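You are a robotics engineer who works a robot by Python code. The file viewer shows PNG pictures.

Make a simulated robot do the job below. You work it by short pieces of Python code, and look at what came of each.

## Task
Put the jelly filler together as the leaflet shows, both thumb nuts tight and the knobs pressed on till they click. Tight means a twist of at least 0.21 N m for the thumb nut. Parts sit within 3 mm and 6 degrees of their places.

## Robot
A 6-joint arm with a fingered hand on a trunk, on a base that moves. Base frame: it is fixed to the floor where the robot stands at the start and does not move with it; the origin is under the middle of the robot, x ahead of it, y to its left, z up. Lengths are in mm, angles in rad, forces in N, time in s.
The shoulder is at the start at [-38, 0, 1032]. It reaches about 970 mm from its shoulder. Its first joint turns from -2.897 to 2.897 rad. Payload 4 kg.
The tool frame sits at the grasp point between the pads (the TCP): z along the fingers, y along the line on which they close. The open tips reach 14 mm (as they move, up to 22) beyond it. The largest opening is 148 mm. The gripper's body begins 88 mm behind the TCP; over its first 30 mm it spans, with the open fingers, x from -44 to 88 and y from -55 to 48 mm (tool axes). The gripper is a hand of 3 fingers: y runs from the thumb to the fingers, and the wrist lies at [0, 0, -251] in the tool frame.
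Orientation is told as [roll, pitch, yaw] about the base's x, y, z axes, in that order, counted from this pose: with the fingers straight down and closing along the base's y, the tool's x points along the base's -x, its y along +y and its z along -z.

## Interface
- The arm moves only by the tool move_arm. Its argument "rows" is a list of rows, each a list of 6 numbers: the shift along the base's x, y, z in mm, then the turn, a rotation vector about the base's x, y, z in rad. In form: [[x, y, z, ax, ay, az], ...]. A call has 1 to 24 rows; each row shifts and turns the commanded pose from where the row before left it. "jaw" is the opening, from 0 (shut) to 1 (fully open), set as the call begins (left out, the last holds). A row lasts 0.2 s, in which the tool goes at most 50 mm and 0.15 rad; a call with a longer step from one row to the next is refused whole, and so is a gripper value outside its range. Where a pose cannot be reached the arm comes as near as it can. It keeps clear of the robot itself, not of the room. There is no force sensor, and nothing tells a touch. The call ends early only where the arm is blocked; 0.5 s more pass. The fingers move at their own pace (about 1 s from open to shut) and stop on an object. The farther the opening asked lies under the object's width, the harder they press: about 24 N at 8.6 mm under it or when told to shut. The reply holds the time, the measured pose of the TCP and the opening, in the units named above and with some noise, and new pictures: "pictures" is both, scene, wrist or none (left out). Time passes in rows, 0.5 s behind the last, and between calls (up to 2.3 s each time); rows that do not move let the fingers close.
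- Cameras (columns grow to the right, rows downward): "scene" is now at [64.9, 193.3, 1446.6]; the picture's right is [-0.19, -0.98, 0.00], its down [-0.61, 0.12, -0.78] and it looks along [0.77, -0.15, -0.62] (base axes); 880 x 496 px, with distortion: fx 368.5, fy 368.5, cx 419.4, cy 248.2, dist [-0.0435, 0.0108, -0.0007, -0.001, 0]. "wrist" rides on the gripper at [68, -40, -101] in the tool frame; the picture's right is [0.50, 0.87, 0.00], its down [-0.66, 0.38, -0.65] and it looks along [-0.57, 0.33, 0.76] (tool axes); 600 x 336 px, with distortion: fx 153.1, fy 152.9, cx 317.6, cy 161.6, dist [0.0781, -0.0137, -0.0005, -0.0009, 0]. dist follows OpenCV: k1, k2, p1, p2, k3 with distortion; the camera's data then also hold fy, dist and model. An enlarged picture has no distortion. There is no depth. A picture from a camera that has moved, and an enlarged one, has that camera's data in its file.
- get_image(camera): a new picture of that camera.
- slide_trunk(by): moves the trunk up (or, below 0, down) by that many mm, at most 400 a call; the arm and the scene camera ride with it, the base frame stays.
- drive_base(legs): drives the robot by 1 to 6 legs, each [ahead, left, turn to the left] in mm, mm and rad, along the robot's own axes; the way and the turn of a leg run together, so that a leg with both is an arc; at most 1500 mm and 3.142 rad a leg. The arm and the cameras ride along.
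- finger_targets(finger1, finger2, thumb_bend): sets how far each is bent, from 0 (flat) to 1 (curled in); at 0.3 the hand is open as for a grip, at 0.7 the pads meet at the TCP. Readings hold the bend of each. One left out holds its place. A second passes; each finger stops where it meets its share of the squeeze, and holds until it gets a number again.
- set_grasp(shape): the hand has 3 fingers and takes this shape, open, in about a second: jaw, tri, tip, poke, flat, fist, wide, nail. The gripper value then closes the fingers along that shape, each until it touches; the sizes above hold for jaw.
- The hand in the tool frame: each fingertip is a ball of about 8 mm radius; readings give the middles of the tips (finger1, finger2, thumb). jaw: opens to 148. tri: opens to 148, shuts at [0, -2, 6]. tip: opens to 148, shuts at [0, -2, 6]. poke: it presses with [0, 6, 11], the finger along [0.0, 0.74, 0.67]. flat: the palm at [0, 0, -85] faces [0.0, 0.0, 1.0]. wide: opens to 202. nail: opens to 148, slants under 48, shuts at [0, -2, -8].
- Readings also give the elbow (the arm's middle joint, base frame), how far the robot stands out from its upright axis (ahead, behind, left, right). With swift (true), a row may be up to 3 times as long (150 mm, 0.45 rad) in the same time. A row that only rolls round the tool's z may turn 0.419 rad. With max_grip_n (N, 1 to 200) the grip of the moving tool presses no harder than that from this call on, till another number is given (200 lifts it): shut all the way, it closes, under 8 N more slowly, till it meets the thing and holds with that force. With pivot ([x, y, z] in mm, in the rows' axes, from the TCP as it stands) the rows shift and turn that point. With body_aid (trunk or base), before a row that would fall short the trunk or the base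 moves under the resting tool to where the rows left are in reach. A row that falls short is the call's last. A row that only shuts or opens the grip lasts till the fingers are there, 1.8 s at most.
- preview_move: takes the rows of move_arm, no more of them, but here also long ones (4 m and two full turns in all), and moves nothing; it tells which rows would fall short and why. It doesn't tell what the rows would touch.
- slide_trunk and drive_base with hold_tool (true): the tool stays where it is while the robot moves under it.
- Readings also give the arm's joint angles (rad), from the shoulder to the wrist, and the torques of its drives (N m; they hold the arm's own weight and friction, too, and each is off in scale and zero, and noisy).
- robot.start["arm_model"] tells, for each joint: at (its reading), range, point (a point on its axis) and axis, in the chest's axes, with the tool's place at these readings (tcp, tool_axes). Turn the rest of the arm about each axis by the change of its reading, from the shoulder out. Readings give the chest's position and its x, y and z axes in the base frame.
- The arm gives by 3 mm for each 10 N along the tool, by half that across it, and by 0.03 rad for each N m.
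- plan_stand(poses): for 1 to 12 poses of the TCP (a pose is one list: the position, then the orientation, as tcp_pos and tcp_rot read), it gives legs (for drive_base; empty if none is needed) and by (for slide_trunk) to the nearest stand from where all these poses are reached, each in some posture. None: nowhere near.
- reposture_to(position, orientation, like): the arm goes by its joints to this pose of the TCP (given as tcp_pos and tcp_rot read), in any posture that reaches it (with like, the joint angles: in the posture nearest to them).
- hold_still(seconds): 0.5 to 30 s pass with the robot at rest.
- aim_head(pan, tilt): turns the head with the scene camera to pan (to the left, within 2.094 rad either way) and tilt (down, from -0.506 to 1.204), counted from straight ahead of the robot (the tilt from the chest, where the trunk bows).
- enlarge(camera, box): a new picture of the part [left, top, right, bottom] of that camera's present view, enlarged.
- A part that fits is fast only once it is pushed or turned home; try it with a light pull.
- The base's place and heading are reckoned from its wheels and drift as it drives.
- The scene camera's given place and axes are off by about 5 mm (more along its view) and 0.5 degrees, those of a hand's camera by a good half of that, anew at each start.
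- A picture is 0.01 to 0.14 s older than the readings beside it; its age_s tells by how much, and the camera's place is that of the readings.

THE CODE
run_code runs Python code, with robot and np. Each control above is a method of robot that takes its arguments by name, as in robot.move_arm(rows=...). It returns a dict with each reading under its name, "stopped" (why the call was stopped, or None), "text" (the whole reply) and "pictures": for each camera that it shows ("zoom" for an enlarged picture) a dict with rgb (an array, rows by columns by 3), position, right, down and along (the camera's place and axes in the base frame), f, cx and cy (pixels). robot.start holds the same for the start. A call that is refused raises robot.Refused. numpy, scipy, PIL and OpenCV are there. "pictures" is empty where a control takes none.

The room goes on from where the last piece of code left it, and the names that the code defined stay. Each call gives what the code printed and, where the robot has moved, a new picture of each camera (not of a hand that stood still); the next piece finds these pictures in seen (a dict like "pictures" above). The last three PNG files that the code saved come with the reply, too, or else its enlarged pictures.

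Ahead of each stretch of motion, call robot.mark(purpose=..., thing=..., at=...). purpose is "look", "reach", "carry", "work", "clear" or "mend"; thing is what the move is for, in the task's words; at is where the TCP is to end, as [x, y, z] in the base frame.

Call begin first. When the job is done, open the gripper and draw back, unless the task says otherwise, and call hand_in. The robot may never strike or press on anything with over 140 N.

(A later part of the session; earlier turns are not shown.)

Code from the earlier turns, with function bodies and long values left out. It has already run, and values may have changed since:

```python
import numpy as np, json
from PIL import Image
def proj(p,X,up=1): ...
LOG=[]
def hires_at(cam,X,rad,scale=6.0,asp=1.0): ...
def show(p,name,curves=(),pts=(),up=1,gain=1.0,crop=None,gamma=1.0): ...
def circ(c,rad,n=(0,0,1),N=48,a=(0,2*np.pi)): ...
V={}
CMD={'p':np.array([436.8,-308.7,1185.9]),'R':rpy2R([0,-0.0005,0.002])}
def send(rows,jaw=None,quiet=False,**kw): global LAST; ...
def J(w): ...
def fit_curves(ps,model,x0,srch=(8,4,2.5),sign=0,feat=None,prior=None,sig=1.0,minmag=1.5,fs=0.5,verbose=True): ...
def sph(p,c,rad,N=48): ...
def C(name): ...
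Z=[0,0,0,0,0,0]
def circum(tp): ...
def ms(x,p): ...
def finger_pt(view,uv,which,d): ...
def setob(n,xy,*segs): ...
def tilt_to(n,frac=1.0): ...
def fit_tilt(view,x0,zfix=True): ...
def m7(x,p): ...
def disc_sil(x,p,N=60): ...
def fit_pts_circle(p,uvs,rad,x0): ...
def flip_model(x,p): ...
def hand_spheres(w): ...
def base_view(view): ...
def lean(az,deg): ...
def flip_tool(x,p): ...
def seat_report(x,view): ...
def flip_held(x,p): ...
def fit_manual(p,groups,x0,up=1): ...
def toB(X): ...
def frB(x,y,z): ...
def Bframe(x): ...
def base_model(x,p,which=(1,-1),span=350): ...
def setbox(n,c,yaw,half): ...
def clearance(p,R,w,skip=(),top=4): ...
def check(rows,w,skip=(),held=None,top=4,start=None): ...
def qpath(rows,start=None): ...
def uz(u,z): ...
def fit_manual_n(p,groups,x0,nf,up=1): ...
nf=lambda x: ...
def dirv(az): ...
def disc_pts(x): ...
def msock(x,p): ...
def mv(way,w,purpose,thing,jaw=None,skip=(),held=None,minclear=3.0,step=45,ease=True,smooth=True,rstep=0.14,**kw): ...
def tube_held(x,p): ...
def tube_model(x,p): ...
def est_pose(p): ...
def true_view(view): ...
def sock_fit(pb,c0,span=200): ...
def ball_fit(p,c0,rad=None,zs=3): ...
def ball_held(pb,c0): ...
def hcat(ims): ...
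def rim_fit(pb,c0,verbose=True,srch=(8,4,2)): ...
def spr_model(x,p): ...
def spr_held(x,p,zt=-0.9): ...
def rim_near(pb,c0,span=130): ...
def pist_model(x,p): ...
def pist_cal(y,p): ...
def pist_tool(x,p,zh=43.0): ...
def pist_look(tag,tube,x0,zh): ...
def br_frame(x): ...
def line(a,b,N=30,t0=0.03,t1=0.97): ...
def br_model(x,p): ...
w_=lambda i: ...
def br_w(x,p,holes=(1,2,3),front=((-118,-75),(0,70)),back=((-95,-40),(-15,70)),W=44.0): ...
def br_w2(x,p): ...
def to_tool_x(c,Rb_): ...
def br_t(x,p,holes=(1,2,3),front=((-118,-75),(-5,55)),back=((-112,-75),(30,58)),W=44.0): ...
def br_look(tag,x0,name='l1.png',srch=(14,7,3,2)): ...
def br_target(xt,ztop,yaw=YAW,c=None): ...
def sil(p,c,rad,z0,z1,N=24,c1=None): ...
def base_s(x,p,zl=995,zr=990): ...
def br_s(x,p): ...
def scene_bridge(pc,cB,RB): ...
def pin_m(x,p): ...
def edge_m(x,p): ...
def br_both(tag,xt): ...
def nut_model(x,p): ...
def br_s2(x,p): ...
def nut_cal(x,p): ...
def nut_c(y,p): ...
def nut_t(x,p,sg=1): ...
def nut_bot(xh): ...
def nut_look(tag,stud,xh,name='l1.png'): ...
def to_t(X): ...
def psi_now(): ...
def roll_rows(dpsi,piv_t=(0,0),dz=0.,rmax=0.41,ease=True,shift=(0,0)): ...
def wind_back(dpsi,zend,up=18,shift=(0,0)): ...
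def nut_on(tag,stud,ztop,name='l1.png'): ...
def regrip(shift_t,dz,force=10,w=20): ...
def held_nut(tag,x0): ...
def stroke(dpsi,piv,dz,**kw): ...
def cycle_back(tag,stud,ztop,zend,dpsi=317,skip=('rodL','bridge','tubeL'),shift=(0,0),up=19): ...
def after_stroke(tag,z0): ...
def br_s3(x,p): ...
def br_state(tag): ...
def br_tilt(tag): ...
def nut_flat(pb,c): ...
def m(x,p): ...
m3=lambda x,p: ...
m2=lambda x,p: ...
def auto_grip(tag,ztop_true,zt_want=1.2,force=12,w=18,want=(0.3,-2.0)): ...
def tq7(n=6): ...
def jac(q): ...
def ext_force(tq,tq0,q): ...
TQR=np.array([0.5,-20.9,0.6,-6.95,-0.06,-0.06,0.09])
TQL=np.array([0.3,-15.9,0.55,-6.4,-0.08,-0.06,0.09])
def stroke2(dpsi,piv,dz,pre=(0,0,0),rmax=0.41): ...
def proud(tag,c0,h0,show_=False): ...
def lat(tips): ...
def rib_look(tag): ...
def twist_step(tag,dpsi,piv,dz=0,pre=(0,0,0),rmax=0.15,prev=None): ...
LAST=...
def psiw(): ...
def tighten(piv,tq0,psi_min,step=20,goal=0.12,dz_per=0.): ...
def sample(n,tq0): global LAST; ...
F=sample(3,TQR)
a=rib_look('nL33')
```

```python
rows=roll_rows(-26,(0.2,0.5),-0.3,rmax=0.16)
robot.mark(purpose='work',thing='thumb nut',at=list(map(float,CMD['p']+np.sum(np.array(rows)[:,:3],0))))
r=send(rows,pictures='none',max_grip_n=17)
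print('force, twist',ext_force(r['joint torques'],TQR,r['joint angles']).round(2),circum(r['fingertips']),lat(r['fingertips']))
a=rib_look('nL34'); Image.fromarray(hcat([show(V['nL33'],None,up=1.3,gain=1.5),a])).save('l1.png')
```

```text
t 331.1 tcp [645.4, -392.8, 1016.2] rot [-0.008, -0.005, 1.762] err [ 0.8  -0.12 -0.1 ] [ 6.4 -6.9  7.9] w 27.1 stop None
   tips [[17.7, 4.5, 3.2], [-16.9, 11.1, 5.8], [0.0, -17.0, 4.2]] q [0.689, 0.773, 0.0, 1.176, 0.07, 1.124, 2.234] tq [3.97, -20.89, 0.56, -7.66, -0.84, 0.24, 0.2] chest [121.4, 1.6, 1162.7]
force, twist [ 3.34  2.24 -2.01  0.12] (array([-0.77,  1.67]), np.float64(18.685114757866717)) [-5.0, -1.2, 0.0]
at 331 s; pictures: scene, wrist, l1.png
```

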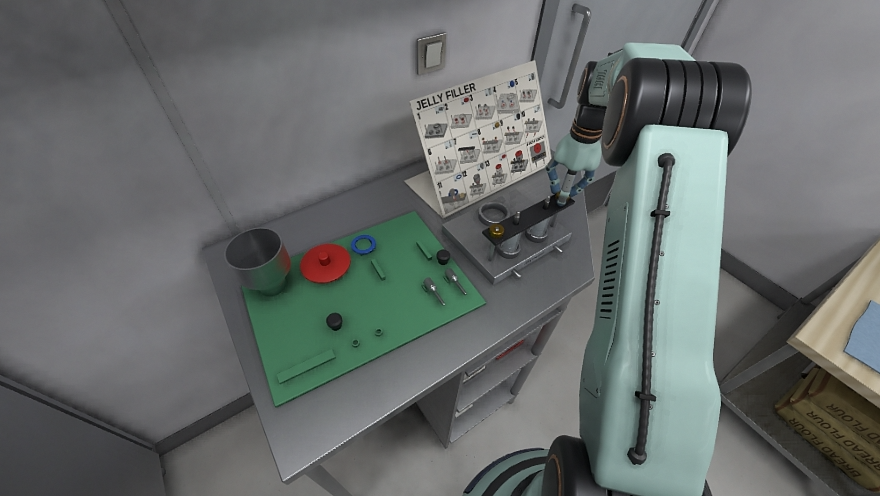

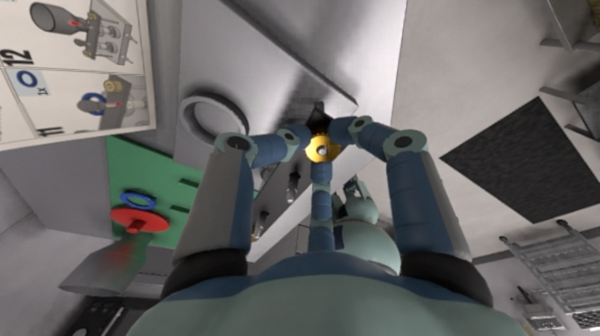

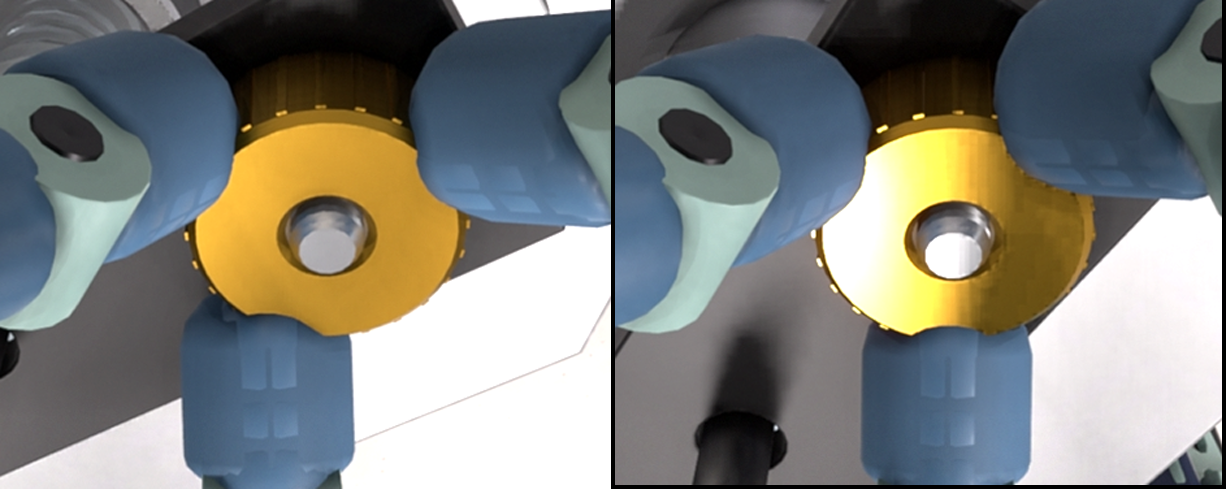

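```python
from scipy.ndimage import map_coordinates, gaussian_filter1d
def rib_phase(tag,stud=(643.5,-392.5),ztop=1013.0,plot=False):
    pb=true_view(tag); T=pb['T']; g=pb['rgb'].astype(float)
    # centre from the countersink ring
    x=np.r_[stud,ztop]
    m=lambda y,p:[(circ([y[0],y[1],ztop],5.35,N=48),{})]
    best=None
    for dx in (-2,0,2):
        for dy in (-2,0,2):
            y=fit_curves(pb,m,[stud[0]+dx,stud[1]+dy],srch=(10,5,3,2),verbose=False)
            a=np.linspace(0,2*np.pi,60,endpoint=False)
            def ring(r):
                uv=proj(pb,np.c_[y[0]+r*np.cos(a),y[1]+r*np.sin(a),np.full(60,ztop)]); return map_coordinates(g[...,0],[uv[:,1],uv[:,0]],order=1)
            s=np.median(ring(5.8)-ring(4.9))
            if best is None or s>best[0]: best=(s,y)
    y=best[1]
    camaz=np.arctan2(*(pb['position'][:2]-y)[::-1])
    a=camaz+np.radians(np.arange(-30,30,0.25)); res=[]
    for r in np.arange(14.6,16.6,0.1):
        uv=proj(pb,np.c_[y[0]+r*np.cos(a),y[1]+r*np.sin(a),np.full(len(a),ztop-1.2)])
        v=map_coordinates(g[...,0]-g[...,2],[uv[:,1],uv[:,0]],order=1); v=v-gaussian_filter1d(v,30)
        c=(v*np.hanning(len(a))*np.exp(24j*a)).mean(); res.append((abs(c),r,np.degrees(np.angle(c))/24))
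    b=max(res); return round(b[2]%15,2),round(b[0],1),round(b[1],1),y.round(1)
for k in ['nL20','nL21','nL21b','nL22','nL23','nL24','nL25','nL26','nL27','nL28','nL29','nL30','nL31','nL32','nL33','nL34']:
    if V[k]['cam']=='wrist': print(k,V[k]['t'],rib_phase(k))
```

```text
nL20 307.8 (np.float64(12.31), np.float64(0.9), np.float64(15.2), array([ 640.1, -394.1]))
nL21 309.6 (np.float64(10.45), np.float64(3.2), np.float64(15.6), array([ 643.5, -393.8]))
nL22 312.0 (np.float64(14.56), np.float64(1.1), np.float64(16.6), array([ 645.1, -394.9]))
nL23 313.6 (np.float64(7.23), np.float64(1.4), np.float64(15.5), array([ 644.9, -392.9]))
nL24 314.7 (np.float64(5.65), np.float64(1.6), np.float64(14.8), array([ 642.2, -393.1]))
nL25 318.3 (np.float64(11.98), np.float64(2.3), np.float64(15.3), array([ 642.3, -393.8]))
nL26 320.2 (np.float64(1.84), np.float64(10.4), np.float64(15.3), array([ 642.9, -393.3]))
nL27 323.4 (np.float64(1.87), np.float64(6.2), np.float64(15.4), array([ 643. , -392.9]))
nL28 324.1 (np.float64(1.83), np.float64(9.4), np.float64(15.4), array([ 643.2, -392.2]))
nL29 326.0 (np.float64(1.81), np.float64(10.6), np.float64(15.3), array([ 643.6, -392.1]))
nL30 326.8 (np.float64(1.76), np.float64(9.9), np.float64(15.4), array([ 643.4, -392.8]))
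nL31 327.7 (np.float64(13.37), np.float64(5.6), np.float64(15.3), array([ 643.4, -392.3]))
nL32 328.5 (np.float64(10.64), np.float64(6.2), np.float64(15.3), array([ 643.8, -392.9]))
nL33 330.0 (np.float64(10.54), np.float64(5.1), np.float64(15.3), array([ 643.1, -393. ]))
nL34 331.1 (np.float64(10.47), np.float64(7.1), np.float64(15.4), array([ 643.3, -392.5]))
at 331 s; pictures: none, as the robot has not moved
```

```python
rows=roll_rows(60,(0,0.5),0.7,rmax=0.35)
print(check(rows,36,skip=('bridge','tubeR')))
robot.mark(purpose='work',thing='thumb nut',at=list(map(float,CMD['p']+np.sum(np.array(rows)[:,:3],0))))
r=send([Z]+rows,jaw=J(36),pictures='none')
print('no load',ext_force(r['joint torques'],TQR,r['joint angles']).round(2))
x=nut_on('nL35',np.array([643.7,-392.8]),1013.9); print(rib_phase('nL35'))
```

```text
clear: [(12.5, 'prodR', 'th', 2), (12.6, 'rodR', 'f2', 2), (72.5, 'sockR', 'f2', 0), (85.6, 'prodL', 'th', 2)]
12.5
t 333.0 tcp [643.9, -392.1, 1017.7] rot [-0.002, 0.001, 2.811] err [-0.37  0.2   0.7 ] [ 1.6 -1.6  9.7] w 36.3 stop None
   tips [[22.5, 11.4, 4.3], [-21.3, 13.6, 4.5], [0.1, -23.9, 5.5]] q [0.689, 0.773, 0.0, 1.173, 0.065, 1.131, 1.187] tq [1.08, -20.93, 0.67, -7.47, -0.01, 0.05, 0.1] chest [120.9, 1.3, 1162.7]
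no load [ 0.23 -0.27 -1.01  0.01]
  fit [ 642.04 -392.69 1011.54] n 132 / 168 med 0.21 inl 0.86
nut top [ 642.04 -392.69 1011.54] T [ 644.51 -392.54 1017.59] in tool [-2.29  0.96  6.04]
(np.float64(10.76), np.float64(10.1), np.float64(15.4), array([ 642.8, -392.4]))
at 333 s; pictures: scene, wrist, l1.png
```

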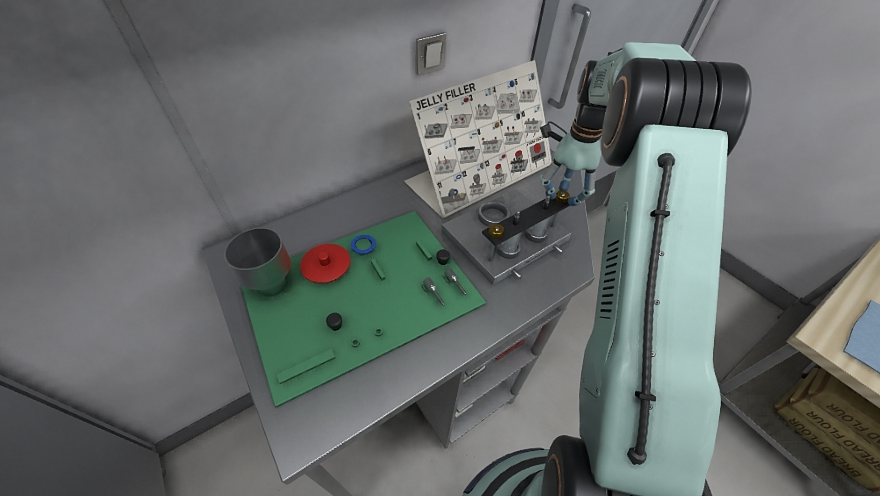

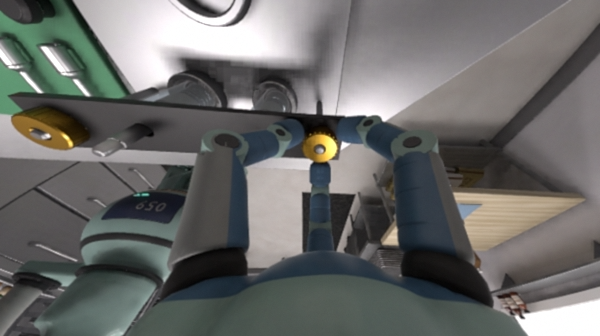

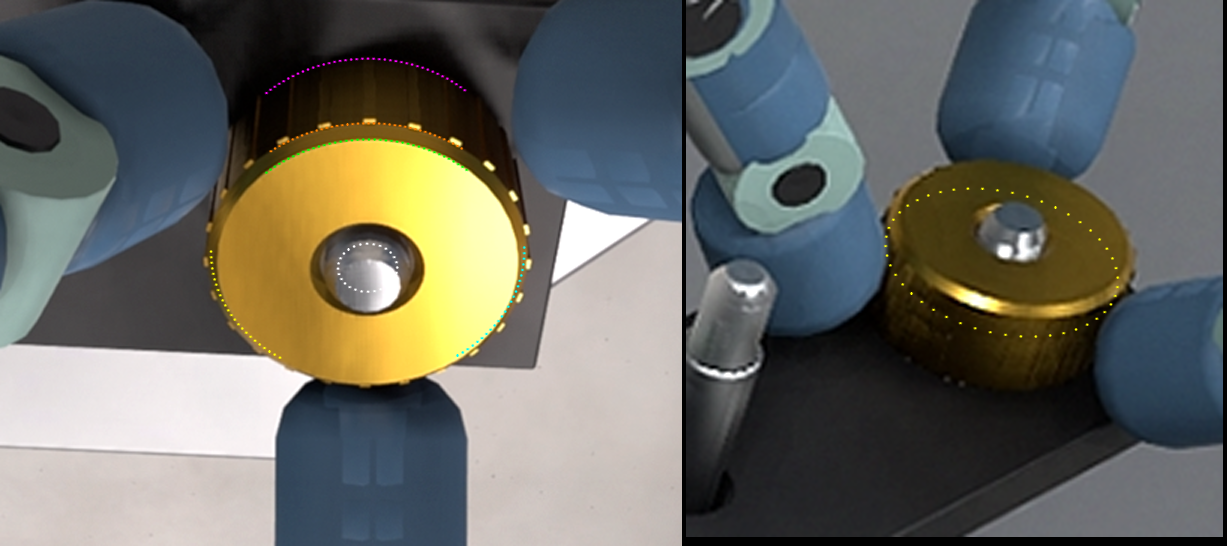

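```python
c=regrip((-0.9,0.4),-1.5,force=21,w=8)
print(ext_force(LAST['joint torques'],TQR,LAST['joint angles']).round(2),lat(LAST['fingertips']))
twist_step('nL36',-16,tuple(c),dz=0,rmax=0.14,prev='nL35'); print(rib_phase('nL36'))
```

```text
t 333.9 tcp [640.4, -392.9, 1016.2] rot [-0.005, -0.004, 2.812] err [-2.89 -0.52  0.7 ] [ 6.   2.1 10.7] w 18.6 stop None
   tips [[17.1, 7.0, 5.7], [-12.2, 5.8, 3.3], [0.3, -15.5, 4.5]] q [0.691, 0.773, 0.0, 1.18, 0.065, 1.131, 1.185] tq [0.58, -19.63, 0.66, -8.04, 0.16, -1.79, 0.15] chest [119.2, 2.7, 1163.0]
grip centre (array([2.7 , 0.23]), np.float64(15.910403175602356))
[-5.66  3.91  3.95  0.06] [-2.5, 1.1, 0.3]
t 334.8 tcp [639.6, -389.8, 1017.3] rot [-0.001, -0.012, 2.539] err [-4.09  1.94  1.8 ] [ 7.7  9.3 17. ] w 17.4 stop None
   tips [[20.9, 2.7, 7.1], [-8.8, 7.3, 4.2], [-0.2, -13.6, 4.4]] q [0.688, 0.77, 0.0, 1.182, 0.059, 1.138, 1.466] tq [0.7, -19.1, 0.36, -10.59, 0.18, -3.04, 0.29] chest [119.1, 2.9, 1163.0]
force, twist [-9.5   7.34  4.03  0.2 ] (array([5.42, 0.93]), np.float64(15.580728116756404))
lateral [-8.1, -1.9, -0.2] w 17.4 psi 144.5
(np.float64(10.31), np.float64(6.7), np.float64(15.4), array([ 643.9, -394.2]))
at 335 s; pictures: scene, wrist, l1.png
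```

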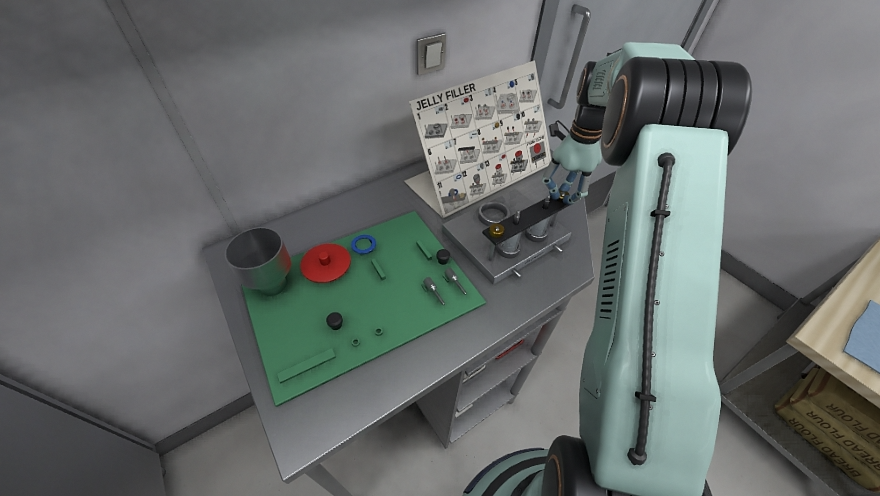

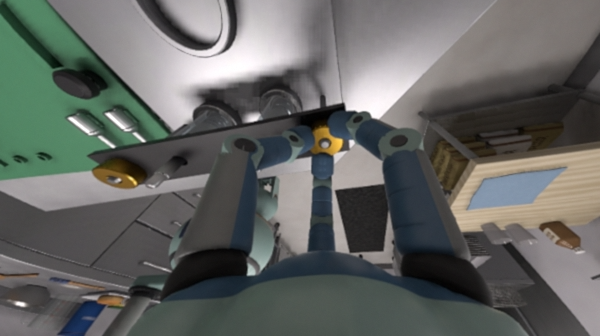

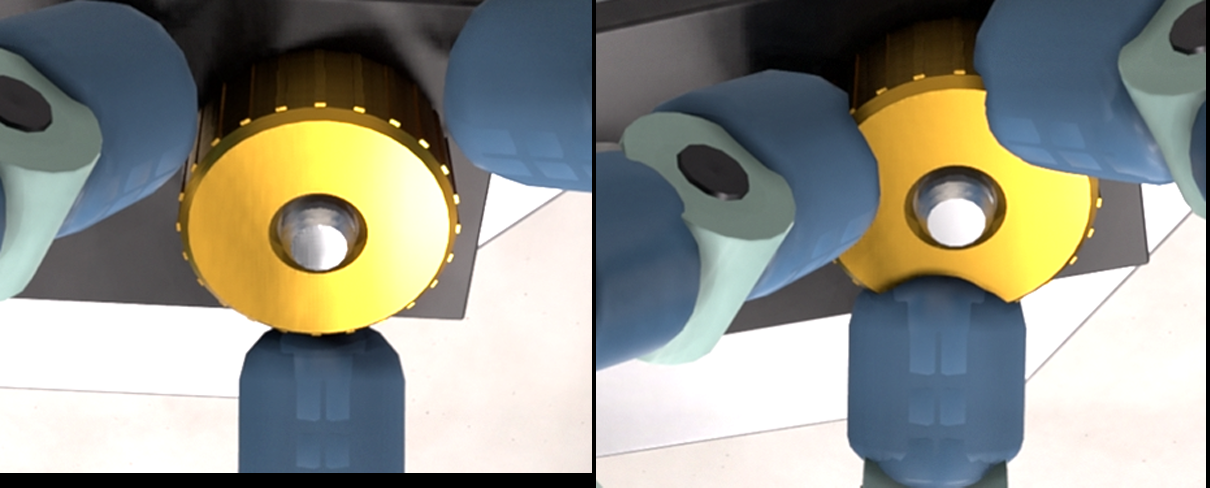

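```python
def tw(tag,dpsi,piv,dz=0,pre=(0,0,0),rmax=0.14,prev=None,tq0=None,stud=(643.5,-392.5),**kw):
    rows=roll_rows(dpsi,piv,dz,rmax=rmax) if dpsi else [Z]
    if np.linalg.norm(pre)>0: rows[0]=list(map(float,np.array(rows[0])+np.r_[pre,0,0,0]))
    robot.mark(purpose='work',thing='thumb nut',at=list(map(float,CMD['p']+np.sum(np.array(rows)[:,:3],0))))
    r=send(rows,pictures='none',**kw); c=circum(r['fingertips'])
    f=ext_force(r['joint torques'],TQR if CMD['p'][1]<-300 else TQL,r['joint angles'])
    a=rib_look(tag); ims=[a] if prev is None else [show(V[prev],None,up=1.3,gain=1.5),a]
    Image.fromarray(hcat(ims)).save('l1.png')
    print('psi',round(psiw(),1),'force, twist',f.round(2),'centre',c[0],'r',round(c[1],1),'lat',lat(r['fingertips']),'phase',rib_phase(tag,stud))
    return f
tw('nL37',-8,(0.5,0.5),prev='nL36',max_grip_n=15)
```

```text
t 335.5 tcp [641.2, -389.0, 1017.2] rot [0.004, -0.014, 2.396] err [-2.59  2.73  1.7 ] [ 6.6 13.  13.7] w 17.4 stop None
   tips [[20.3, 0.6, 6.4], [-10.0, 9.6, 4.5], [-0.2, -13.6, 4.4]] q [0.684, 0.773, 0.0, 1.178, 0.058, 1.138, 1.609] tq [2.75, -18.8, 0.65, -8.56, -0.58, -1.93, 0.15] chest [120.2, 2.8, 1162.5]
psi -223.5 force, twist [-4.06  6.78  4.09  0.06] centre [4.21 1.93] r 16.1 lat [-9.6, -3.3, -0.2] phase (np.float64(9.29), np.float64(3.9), np.float64(15.4), array([ 644. , -393.9]))
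at 335 s; pictures: scene, wrist, l1.png
```

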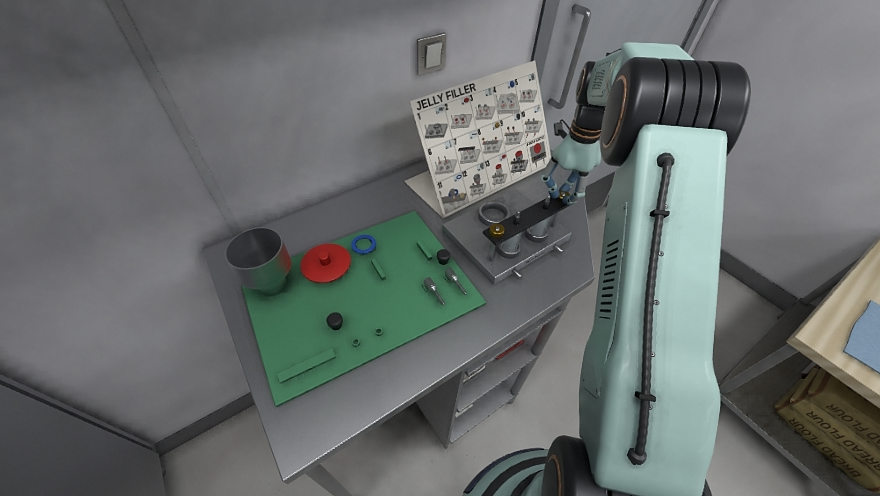

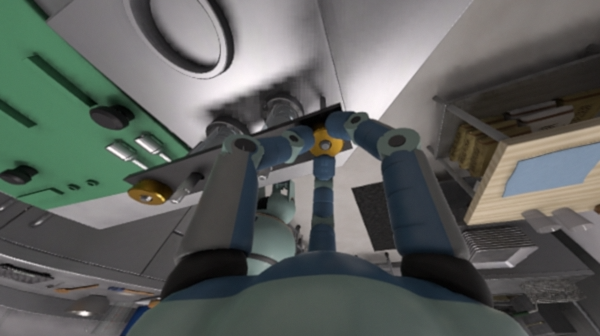

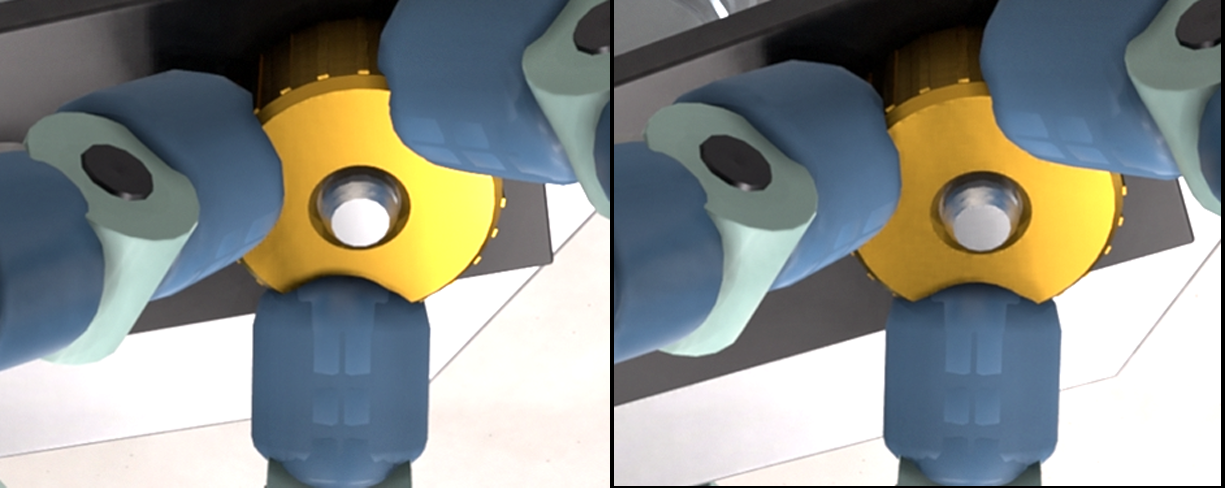

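```python
T=np.array(LAST['tcp_pos'])
p=hires_at('scene',[T+[0,0,5]],40); V['nL37s']=p; pc=C('nL37s')
pb=true_view('nL37')
tips=[pb['T']+pb['R']@np.array(t) for t in LAST['fingertips']]
print(np.round(tips,1))
a=show(pc,None,up=3,gain=1.4); b=show(pc,None,[sph(pc,t,8) for t in tips]+[circ([643.7,-392.8,1013.9],14),circ([643.7,-392.8,1000.5],15.15)],up=3,gain=1.4)
c=show(pb,None,[sph(pb,t,8) for t in tips],up=1.3,gain=1.4)
Image.fromarray(hcat([a,b,c])).save('l2.png')
print(LAST['bend'],LAST['text'])
```

```text
[[ 656.3 -403.3 1010.4]
 [ 628.  -389.4 1012.8]
 [ 650.9 -379.  1012.7]]
[0.64, 0.68, 0.66] time_s: 335.5
tcp_pos: [641.2, -389.0, 1017.2]
tcp_rot: [0.004, -0.014, 2.396]
gripper_width: 17.4
shape: jaw
bend: [0.64, 0.68, 0.66]
fingertips: [[20.3, 0.6, 6.4], [-10.0, 9.6, 4.5], [-0.2, -13.6, 4.4]]
joint angles: [0.684, 0.773, 0.0, 1.178, 0.058, 1.138, 1.609]
joint torques: [2.75, -18.8, 0.65, -8.56, -0.58, -1.93, 0.15]
elbow: [395.3, -182.2, 1380.3]
joints allow a turn about the tool's z of: [1.396, -4.538]
trunk travel left (down, up): [-307.0, 10.0]
robot x, y, heading: [162.2, 3.3, 0.004]
stands out: [588.0, 260.0, 359.0, 450.0]
chest position: [120.2, 2.8, 1162.5]
chest axes: [[0.9964, 0.0016, -0.0853], [-0.0017, 1.0, -0.0009], [0.0853, 0.0011, 0.9964]]
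head pan, tilt: [-0.449, 0.852]
at 335 s; pictures: l2.png
```

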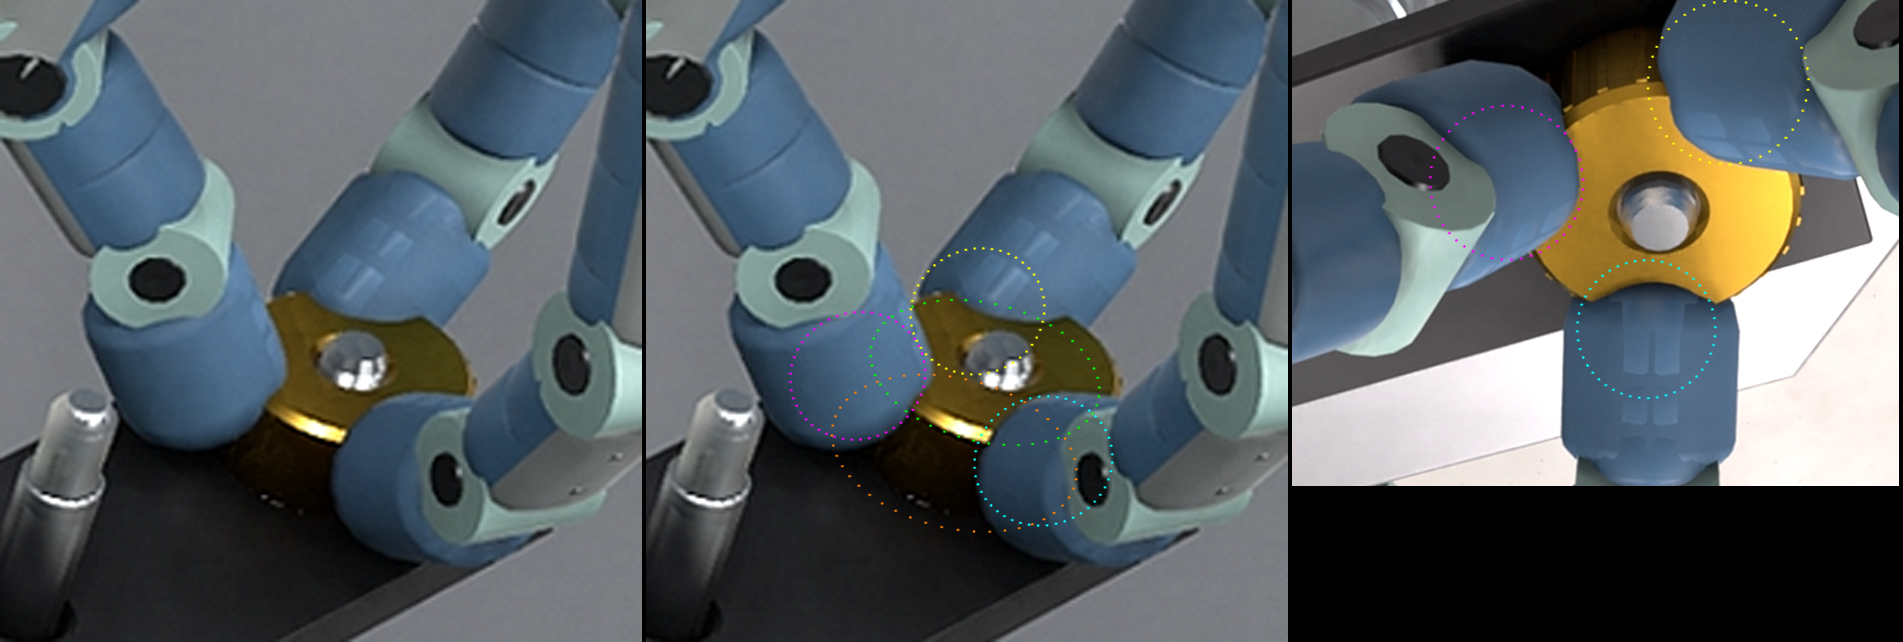

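```python
robot.mark(purpose='work',thing='thumb nut',at=list(map(float,CMD['p']+[0,0,0.6])))
r=send([[0,0,0.6,0,0,0],Z],jaw=J(38),pictures='none')
print('no load',ext_force(r['joint torques'],TQR,r['joint angles']).round(2),lat(r['fingertips']))
x=nut_on('nL38',np.array([643.7,-392.8]),1013.9); print(rib_phase('nL38'))
```

```text
t 336.8 tcp [643.5, -391.2, 1015.8] rot [-0.001, -0.003, 2.391] err [-0.29  0.53 -0.3 ] [2.8 1.5 8.6] w 37.6 stop None
   tips [[23.2, 13.1, 6.5], [-22.5, 13.8, 6.0], [0.5, -26.8, 6.1]] q [0.688, 0.775, 0.0, 1.175, 0.061, 1.129, 1.611] tq [1.12, -20.07, 0.46, -6.69, -0.06, -0.07, 0.04] chest [120.0, 2.2, 1164.2]
no load [ 0.    0.09  1.09 -0.04] [-0.3, -0.7, 0.5]
  fit [ 642.69 -392.63 1011.65] n 137 / 168 med 0.21 inl 0.87
nut top [ 642.69 -392.63 1011.65] T [ 643.74 -391.59 1015.85] in tool [-0.05  1.49  4.2 ]
(np.float64(11.32), np.float64(4.3), np.float64(15.3), array([ 643.5, -392.9]))
at 337 s; pictures: scene, wrist, l1.png
```

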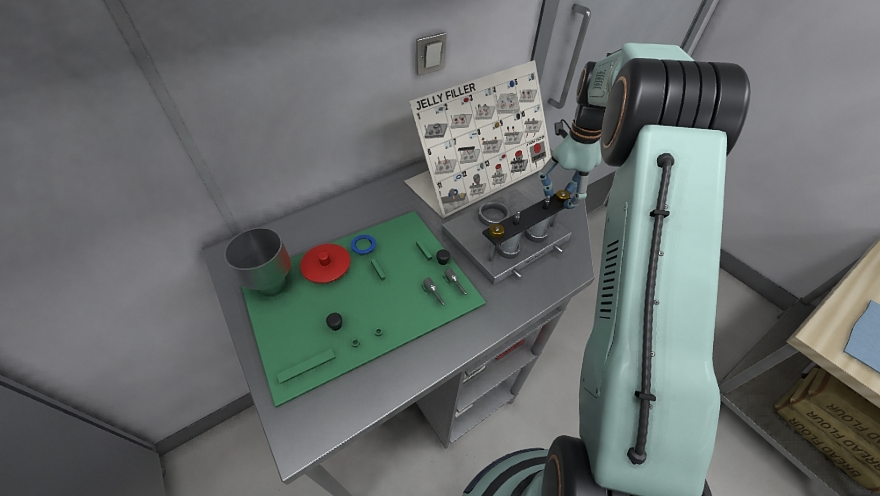

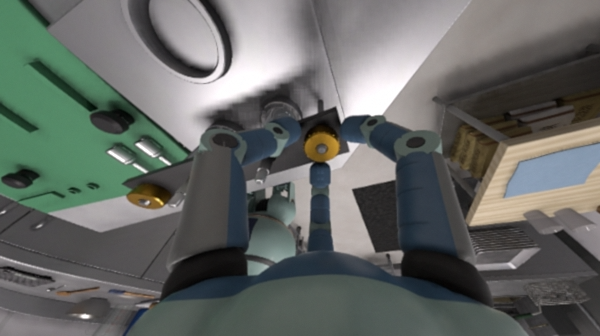

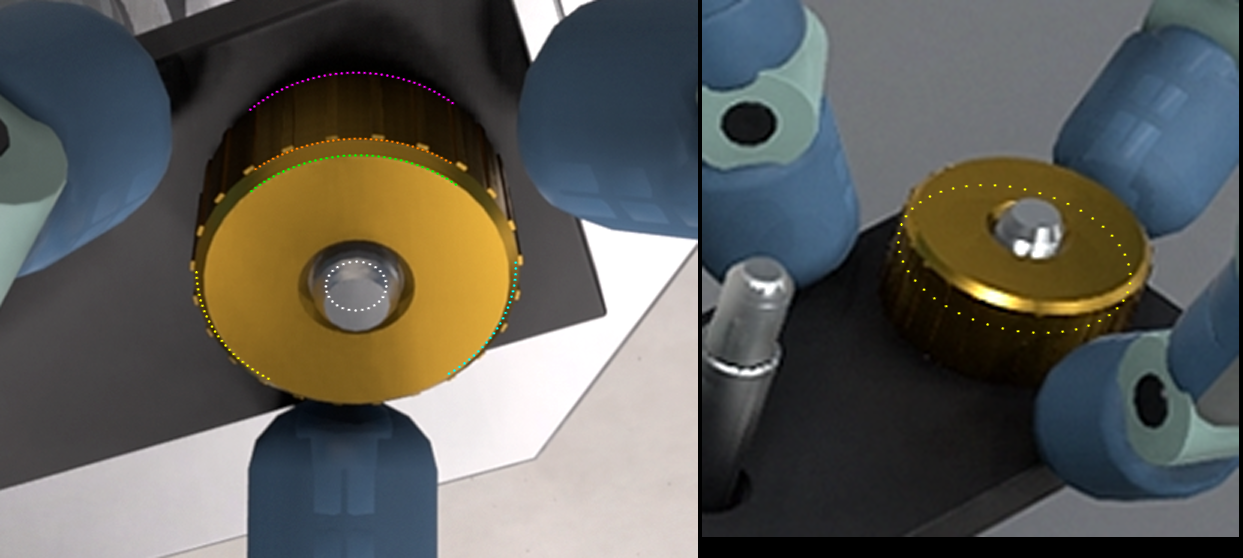

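```python
for k in ['nL26','nL27','nL28','nL29','nL30','nL31','nL32','nL33','nL34','nL35','nL36','nL37','nL38']:
    pb=true_view(k); ph=rib_phase(k); c=np.r_[ph[3],1013.0]
    ct=(c-pb['T'])@pb['R']; tp=np.array(V[k]['tips'])
    d=tp[:,:2]-ct[:2]
    az=np.degrees(np.arctan2(d[:,1],d[:,0]))
    w=(pb['R']@np.c_[d,np.zeros(3)].T).T; azw=np.degrees(np.arctan2(w[:,1],w[:,0]))
    print(k,'nut in tool',ct.round(1),'r_i',np.linalg.norm(d,axis=1).round(1),'az world',azw.round(0),'rel nut mod30',((azw-(ph[0] if ph[0]>5 else ph[0]+15))%30).round(0),'z tips',(pb['T'][2]-tp[:,2]).round(1))
```

```text
nL26 nut in tool [-2.8  0.8  3.8] r_i [20.2 18.  20. ] az world [  11. -119.  110.] rel nut mod30 [24. 14.  3.] z tips [1010.6 1010.1 1011. ]
nL27 nut in tool [-2.1  1.3  6. ] r_i [20.7 20.5 21.4] az world [-70. 159.  32.] rel nut mod30 [ 3. 22. 15.] z tips [1011.8 1011.8 1012.7]
nL28 nut in tool [-0.8  0.2  4.3] r_i [20.  20.1 20.2] az world [-101.  137.   12.] rel nut mod30 [ 2.  0. 26.] z tips [1010.2 1010.5 1011. ]
nL29 nut in tool [-0.6  1.   3.9] r_i [26.  24.9 26.3] az world [ -48. -171.   68.] rel nut mod30 [25. 23. 22.] z tips [1010.7 1010.9 1010.8]
nL30 nut in tool [-0.4 -0.1  3.2] r_i [20.6 19.3 18.1] az world [ -50. -169.   67.] rel nut mod30 [23. 24. 21.] z tips [1011.3 1012.  1010.6]
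nL31 nut in tool [ 0.9 -0.2  3.4] r_i [19.  20.3 18. ] az world [-59. 180.  54.] rel nut mod30 [18. 16. 10.] z tips [1010.9 1011.4 1010.8]
nL32 nut in tool [ 0.1 -0.2  3.4] r_i [19.5 20.  19.9] az world [-81. 164.  38.] rel nut mod30 [29.  3. 27.] z tips [1011.7 1011.4 1010.6]
nL33 nut in tool [0.4 1.3 2.8] r_i [20.1 19.4 19.1] az world [-78. 138.  37.] rel nut mod30 [ 1.  8. 27.] z tips [1010.5 1010.3 1010.6]
nL34 nut in tool [-0.7  2.4  3.5] r_i [18.5 18.4 19.4] az world [-85. 129.   9.] rel nut mod30 [24. 29. 28.] z tips [1013.3 1010.7 1012.3]
nL35 nut in tool [-1.7  0.4  4.6] r_i [26.6 23.6 24.4] az world [ -43. -165.   67.] rel nut mod30 [ 6.  4. 26.] z tips [1013.3 1013.1 1012.1]
nL36 nut in tool [6.  0.9 4.2] r_i [15.  16.1 15.8] az world [-41. 169.  79.] rel nut mod30 [8. 8. 8.] z tips [1010.2 1013.1 1012.9]
nL37 nut in tool [5.  1.9 3.8] r_i [15.4 16.8 16.4] az world [-38. 164.  66.] rel nut mod30 [13.  5. 26.] z tips [1010.4 1012.3 1012.4]
nL38 nut in tool [0.7 1.1 2.8] r_i [25.5 26.5 27.9] az world [-71. 166.  47.] rel nut mod30 [8. 4. 6.] z tips [1009.3 1009.8 1009.7]
at 337 s; pictures: none, as the robot has not moved
```

```python
c=regrip((0.2,0.8),0.5,force=16,w=12)
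print(ext_force(LAST['joint torques'],TQR,LAST['joint angles']).round(2),lat(LAST['fingertips']))
f=tw('nL39',-7,(0.3,1.0),prev='nL38')
if np.hypot(*f[:2])<9: f=tw('nL40',-7,(0.3,1.0),prev='nL39')
```

```text
t 337.7 tcp [641.3, -393.5, 1014.9] rot [-0.001, -0.003, 2.391] err [-2.09 -1.05 -1.7 ] [2.8 1.5 8.6] w 18.4 stop None
   tips [[14.2, 8.5, 5.8], [-13.3, 8.1, 5.2], [0.1, -17.0, 6.2]] q [0.689, 0.773, 0.0, 1.18, 0.061, 1.127, 1.609] tq [0.37, -19.51, 0.56, -6.06, 0.11, 0.17, 0.06] chest [120.0, 2.0, 1164.2]
grip centre (array([ 0.58, -0.62]), np.float64(16.390009763335726))
[ 0.24 -1.12  1.9  -0.03] [0.3, -0.4, 0.1]
t 338.5 tcp [640.8, -393.1, 1014.8] rot [-0.002, -0.001, 2.268] err [-2.7  -0.59 -1.8 ] [ 2.  -0.9  7.8] w 17.5 stop None
   tips [[15.1, 7.8, 6.2], [-11.4, 10.6, 5.0], [0.4, -15.8, 5.9]] q [0.689, 0.771, 0.0, 1.182, 0.063, 1.124, 1.73] tq [0.67, -20.94, 0.43, -8.98, 0.2, -0.85, 0.17] chest [119.6, 2.3, 1164.2]
psi -230.5 force, twist [-3.07  1.5  -0.78  0.08] centre [0.91 0.26] r 16.1 lat [-0.8, -3.5, 0.4] phase (np.float64(11.44), np.float64(4.4), np.float64(15.3), array([ 643.8, -393.4]))
t 339.2 tcp [640.9, -393.1, 1014.8] rot [-0.001, -0.002, 2.145] err [-2.7  -0.51 -1.8 ] [2.2 0.2 7. ] w 17.6 stop None
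   tips [[14.9, 7.2, 6.2], [-11.4, 10.6, 5.0], [0.4, -15.8, 5.9]] q [0.689, 0.771, 0.0, 1.183, 0.063, 1.122, 1.854] tq [1.19, -21.21, 0.39, -8.1, 0.29, -0.72, 0.26] chest [119.7, 2.3, 1164.2]
psi -237.5 force, twist [-2.64  1.02 -0.18  0.18] centre [0.62 0.13] r 15.9 lat [-1.2, -3.5, 0.4] phase (np.float64(10.76), np.float64(6.4), np.float64(15.3), array([ 643.9, -393.5]))
at 339 s; pictures: scene, wrist, l1.png
```

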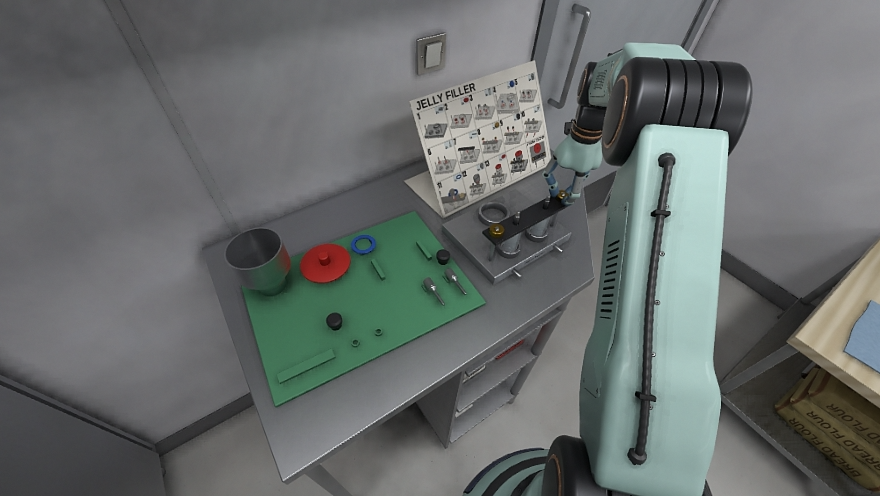

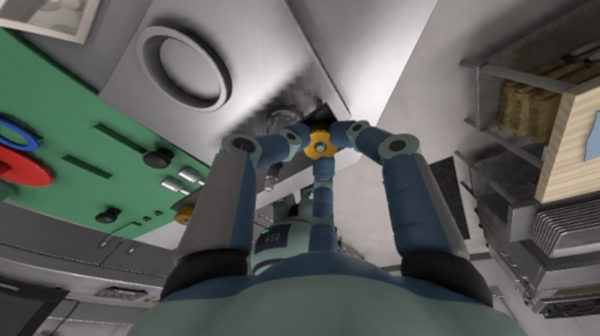

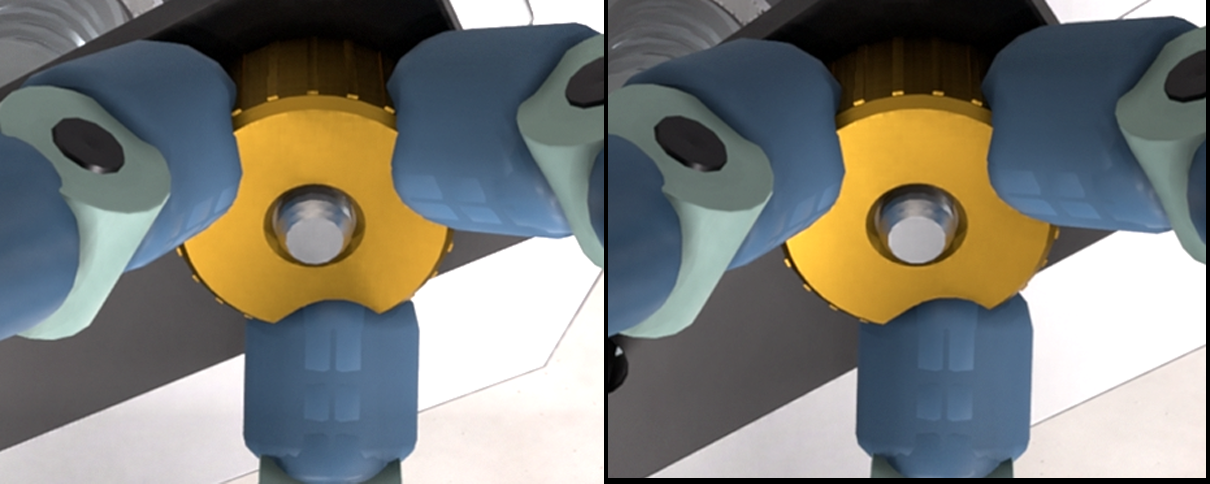

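```python
for i,tag in enumerate(['nL41','nL42','nL43']):
    f=tw(tag,-7,(0.3,1.0),prev='nL40')
    if f[3]>0.33 or np.hypot(*f[:2])>12 or min(lat(LAST['fingertips']))<-8: break
```

```text
t 339.8 tcp [643.1, -391.4, 1015.8] rot [-0.002, -0.004, 2.03] err [-0.59  1.28 -0.8 ] [ 4.5 -0.1 14.1] w 18.3 stop None
   tips [[17.6, 5.9, 6.0], [-13.2, 4.6, 3.9], [0.4, -15.8, 5.9]] q [0.689, 0.773, 0.0, 1.18, 0.065, 1.127, 1.969] tq [3.17, -22.89, 0.51, -9.9, -0.54, -1.64, 0.3] chest [121.2, 2.5, 1162.1]
psi -244.5 force, twist [-3.04  6.14 -2.08  0.21] centre [2.41 0.27] r 16.2 lat [-3.7, 2.6, 0.4] phase (np.float64(10.7), np.float64(8.5), np.float64(15.3), array([ 644.3, -393.5]))
t 340.4 tcp [643.1, -390.1, 1017.8] rot [0.0, -0.006, 1.908] err [-0.67  2.68  1.2 ] [ 5.7  1.9 14.3] w 18.5 stop None
   tips [[19.7, 6.6, 5.9], [-11.0, 6.6, 3.4], [-0.9, -14.1, 4.5]] q [0.688, 0.773, 0.0, 1.178, 0.065, 1.131, 2.094] tq [5.68, -21.83, 0.4, -9.96, -1.42, -2.02, 0.33] chest [120.9, 3.2, 1163.1]
psi -251.5 force, twist [-1.65 10.11 -0.58  0.24] centre [4.35 1.28] r 16.2 lat [-4.1, -0.2, -0.9] phase (np.float64(10.72), np.float64(8.8), np.float64(15.4), array([ 643.6, -393.9]))
t 341.0 tcp [644.8, -389.2, 1016.2] rot [-0.001, -0.006, 1.783] err [ 0.97  3.69 -0.4 ] [ 6.1  0.3 11.5] w 18.3 stop None
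   tips [[19.4, 5.3, 6.1], [-10.7, 7.7, 3.5], [-0.9, -14.1, 4.5]] q [0.686, 0.771, 0.0, 1.18, 0.065, 1.129, 2.217] tq [6.61, -21.82, 0.6, -9.97, -1.77, -2.02, 0.37] chest [121.2, 3.2, 1163.1]
psi -258.5 force, twist [-0.64 11.32 -0.7   0.28] centre [3.93 1.17] r 16.0 lat [-5.1, -1.3, -0.9] phase (np.float64(10.49), np.float64(6.4), np.float64(15.3), array([ 644.3, -394.1]))
at 341 s; pictures: scene, wrist, l1.png
```

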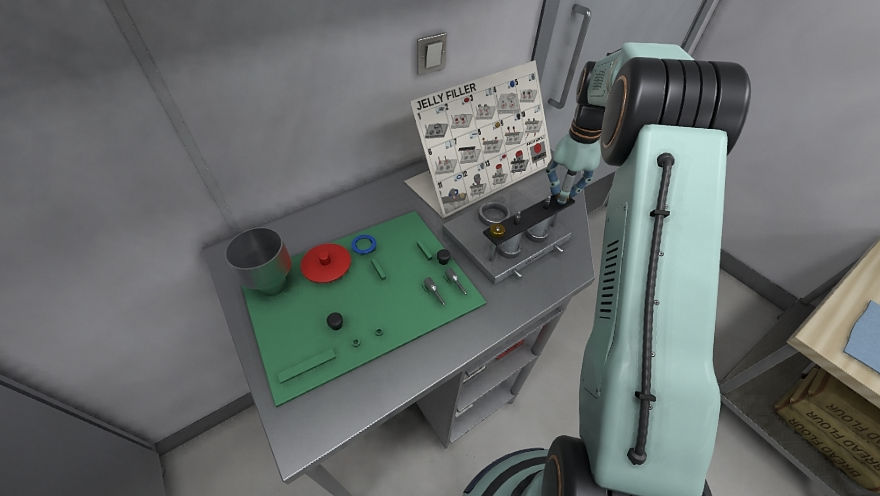

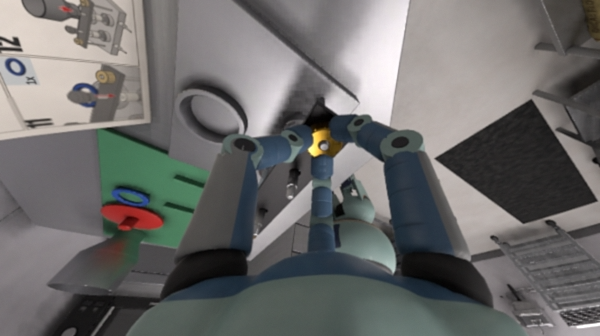

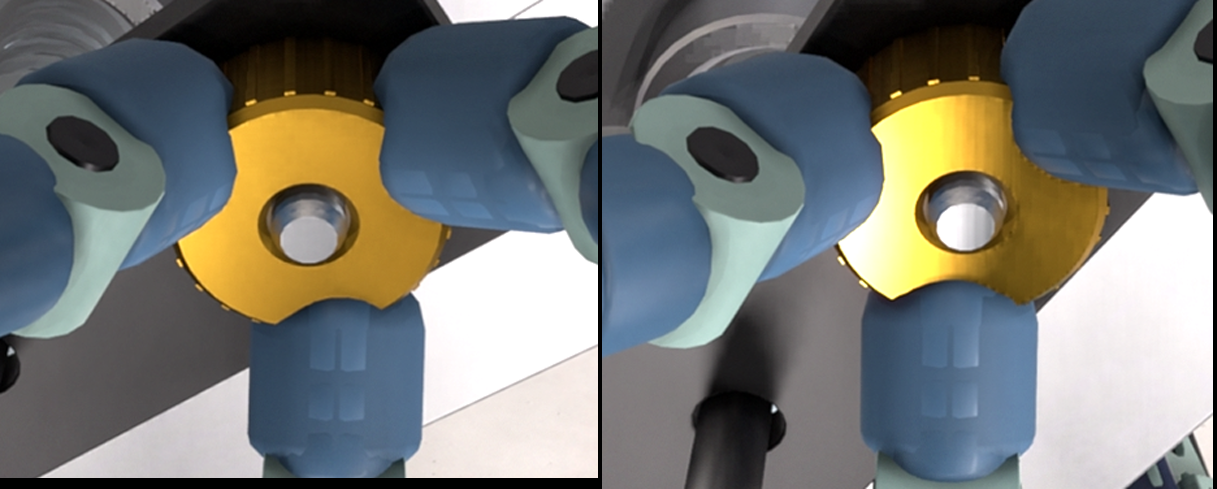

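```python
print(check(roll_rows(-14,(0.3,1.0)),36,skip=('bridge','tubeR')))
f=tw('nL44',-7,(0.3,1.0),prev='nL43')
```

```text
clear: [(2.6, 'prodR', 'f2', 0), (13.5, 'rodR', 'f1', 0), (72.3, 'sockR', 'f2', 0), (80.8, 'prodL', 'f2', 0)]
2.6
t 341.6 tcp [645.2, -391.2, 1017.1] rot [-0.001, -0.007, 1.667] err [1.31 1.8  0.5 ] [ 7.1 -0.4 17.7] w 17.6 stop None
   tips [[17.7, 2.6, 5.9], [-12.3, 9.8, 4.3], [-0.9, -14.1, 4.5]] q [0.688, 0.777, 0.0, 1.169, 0.066, 1.136, 2.334] tq [4.9, -21.63, 0.29, -7.68, -1.37, -0.83, 0.3] chest [121.4, 3.3, 1163.7]
psi -265.5 force, twist [ 1.78  6.65 -0.23  0.21] centre [1.64 1.78] r 16.1 lat [-6.6, -2.3, -0.9] phase (np.float64(11.05), np.float64(3.3), np.float64(15.3), array([ 643.9, -393.5]))
at 342 s; pictures: scene, wrist, l1.png
```

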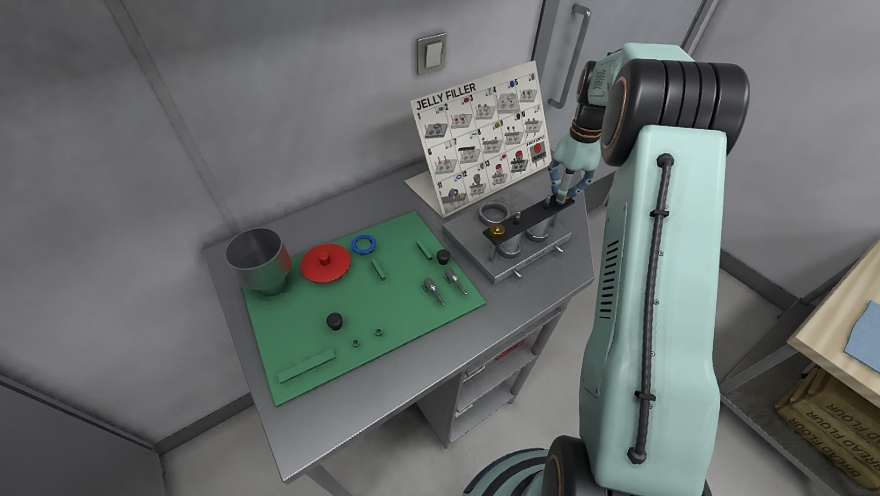

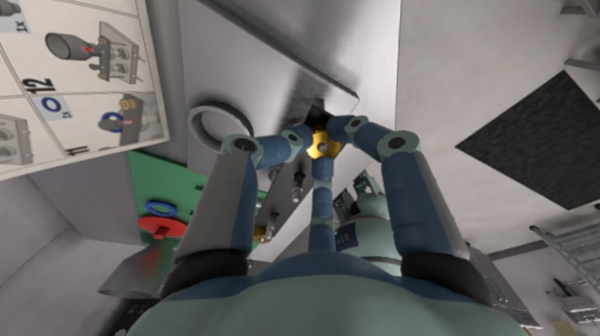

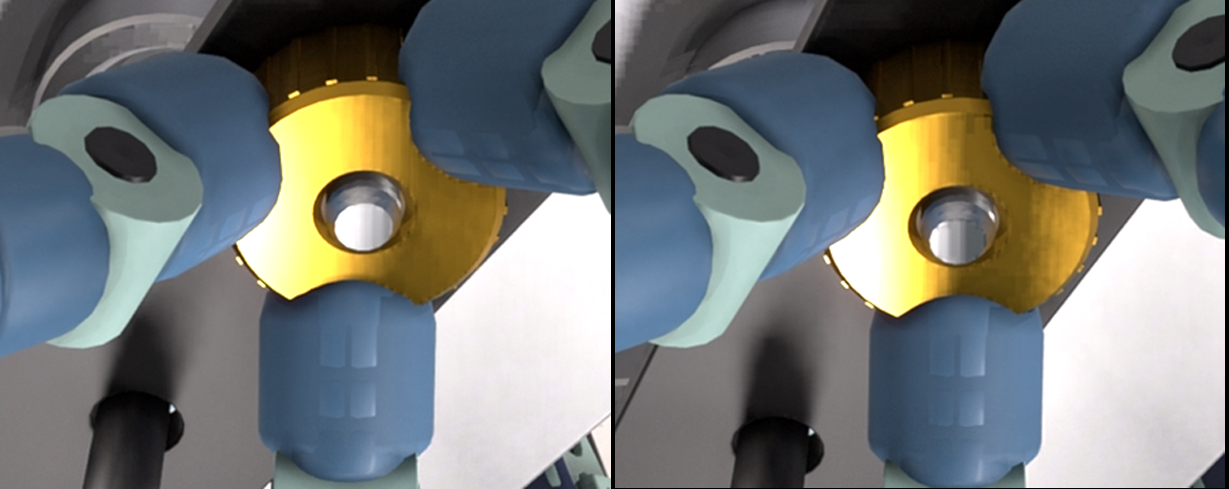

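```python
q7=np.array([L['r']['joint angles'][6] for L in LOG]); t7=np.array([L['r']['joint torques'][6] for L in LOG])
tilt=np.array([np.hypot(*L['r']['tcp_rot'][:2]) for L in LOG])
d=np.r_[0,np.diff(q7)]
ok=(tilt<0.05)&(np.arange(len(LOG))<154)
for nm,m in (('cw',ok&(d>0.05)),('ccw',ok&(d<-0.05)),('still',ok&(abs(d)<=0.05))):
    print(nm,m.sum(),t7[m].mean().round(3),np.median(t7[m]),t7[m].std().round(3))
print(t7[ok&(d>0.05)]); print(t7[ok&(d<-0.05)])
```

```text
cw 24 0.083 0.07500000000000001 0.043
ccw 29 0.09 0.1 0.028
still 82 0.082 0.08 0.026
[0.08 0.   0.16 0.05 0.07 0.04 0.06 0.05 0.13 0.06 0.03 0.04 0.13 0.08 0.07 0.12 0.1  0.09 0.06 0.13 0.05 0.11 0.1  0.19]
[0.04 0.12 0.11 0.07 0.04 0.08 0.06 0.11 0.1  0.11 0.1  0.13 0.06 0.08 0.04 0.07 0.09 0.11 0.1  0.13 0.12 0.1  0.04 0.07 0.1  0.11 0.1  0.12 0.11]
at 342 s; pictures: none, as the robot has not moved
```

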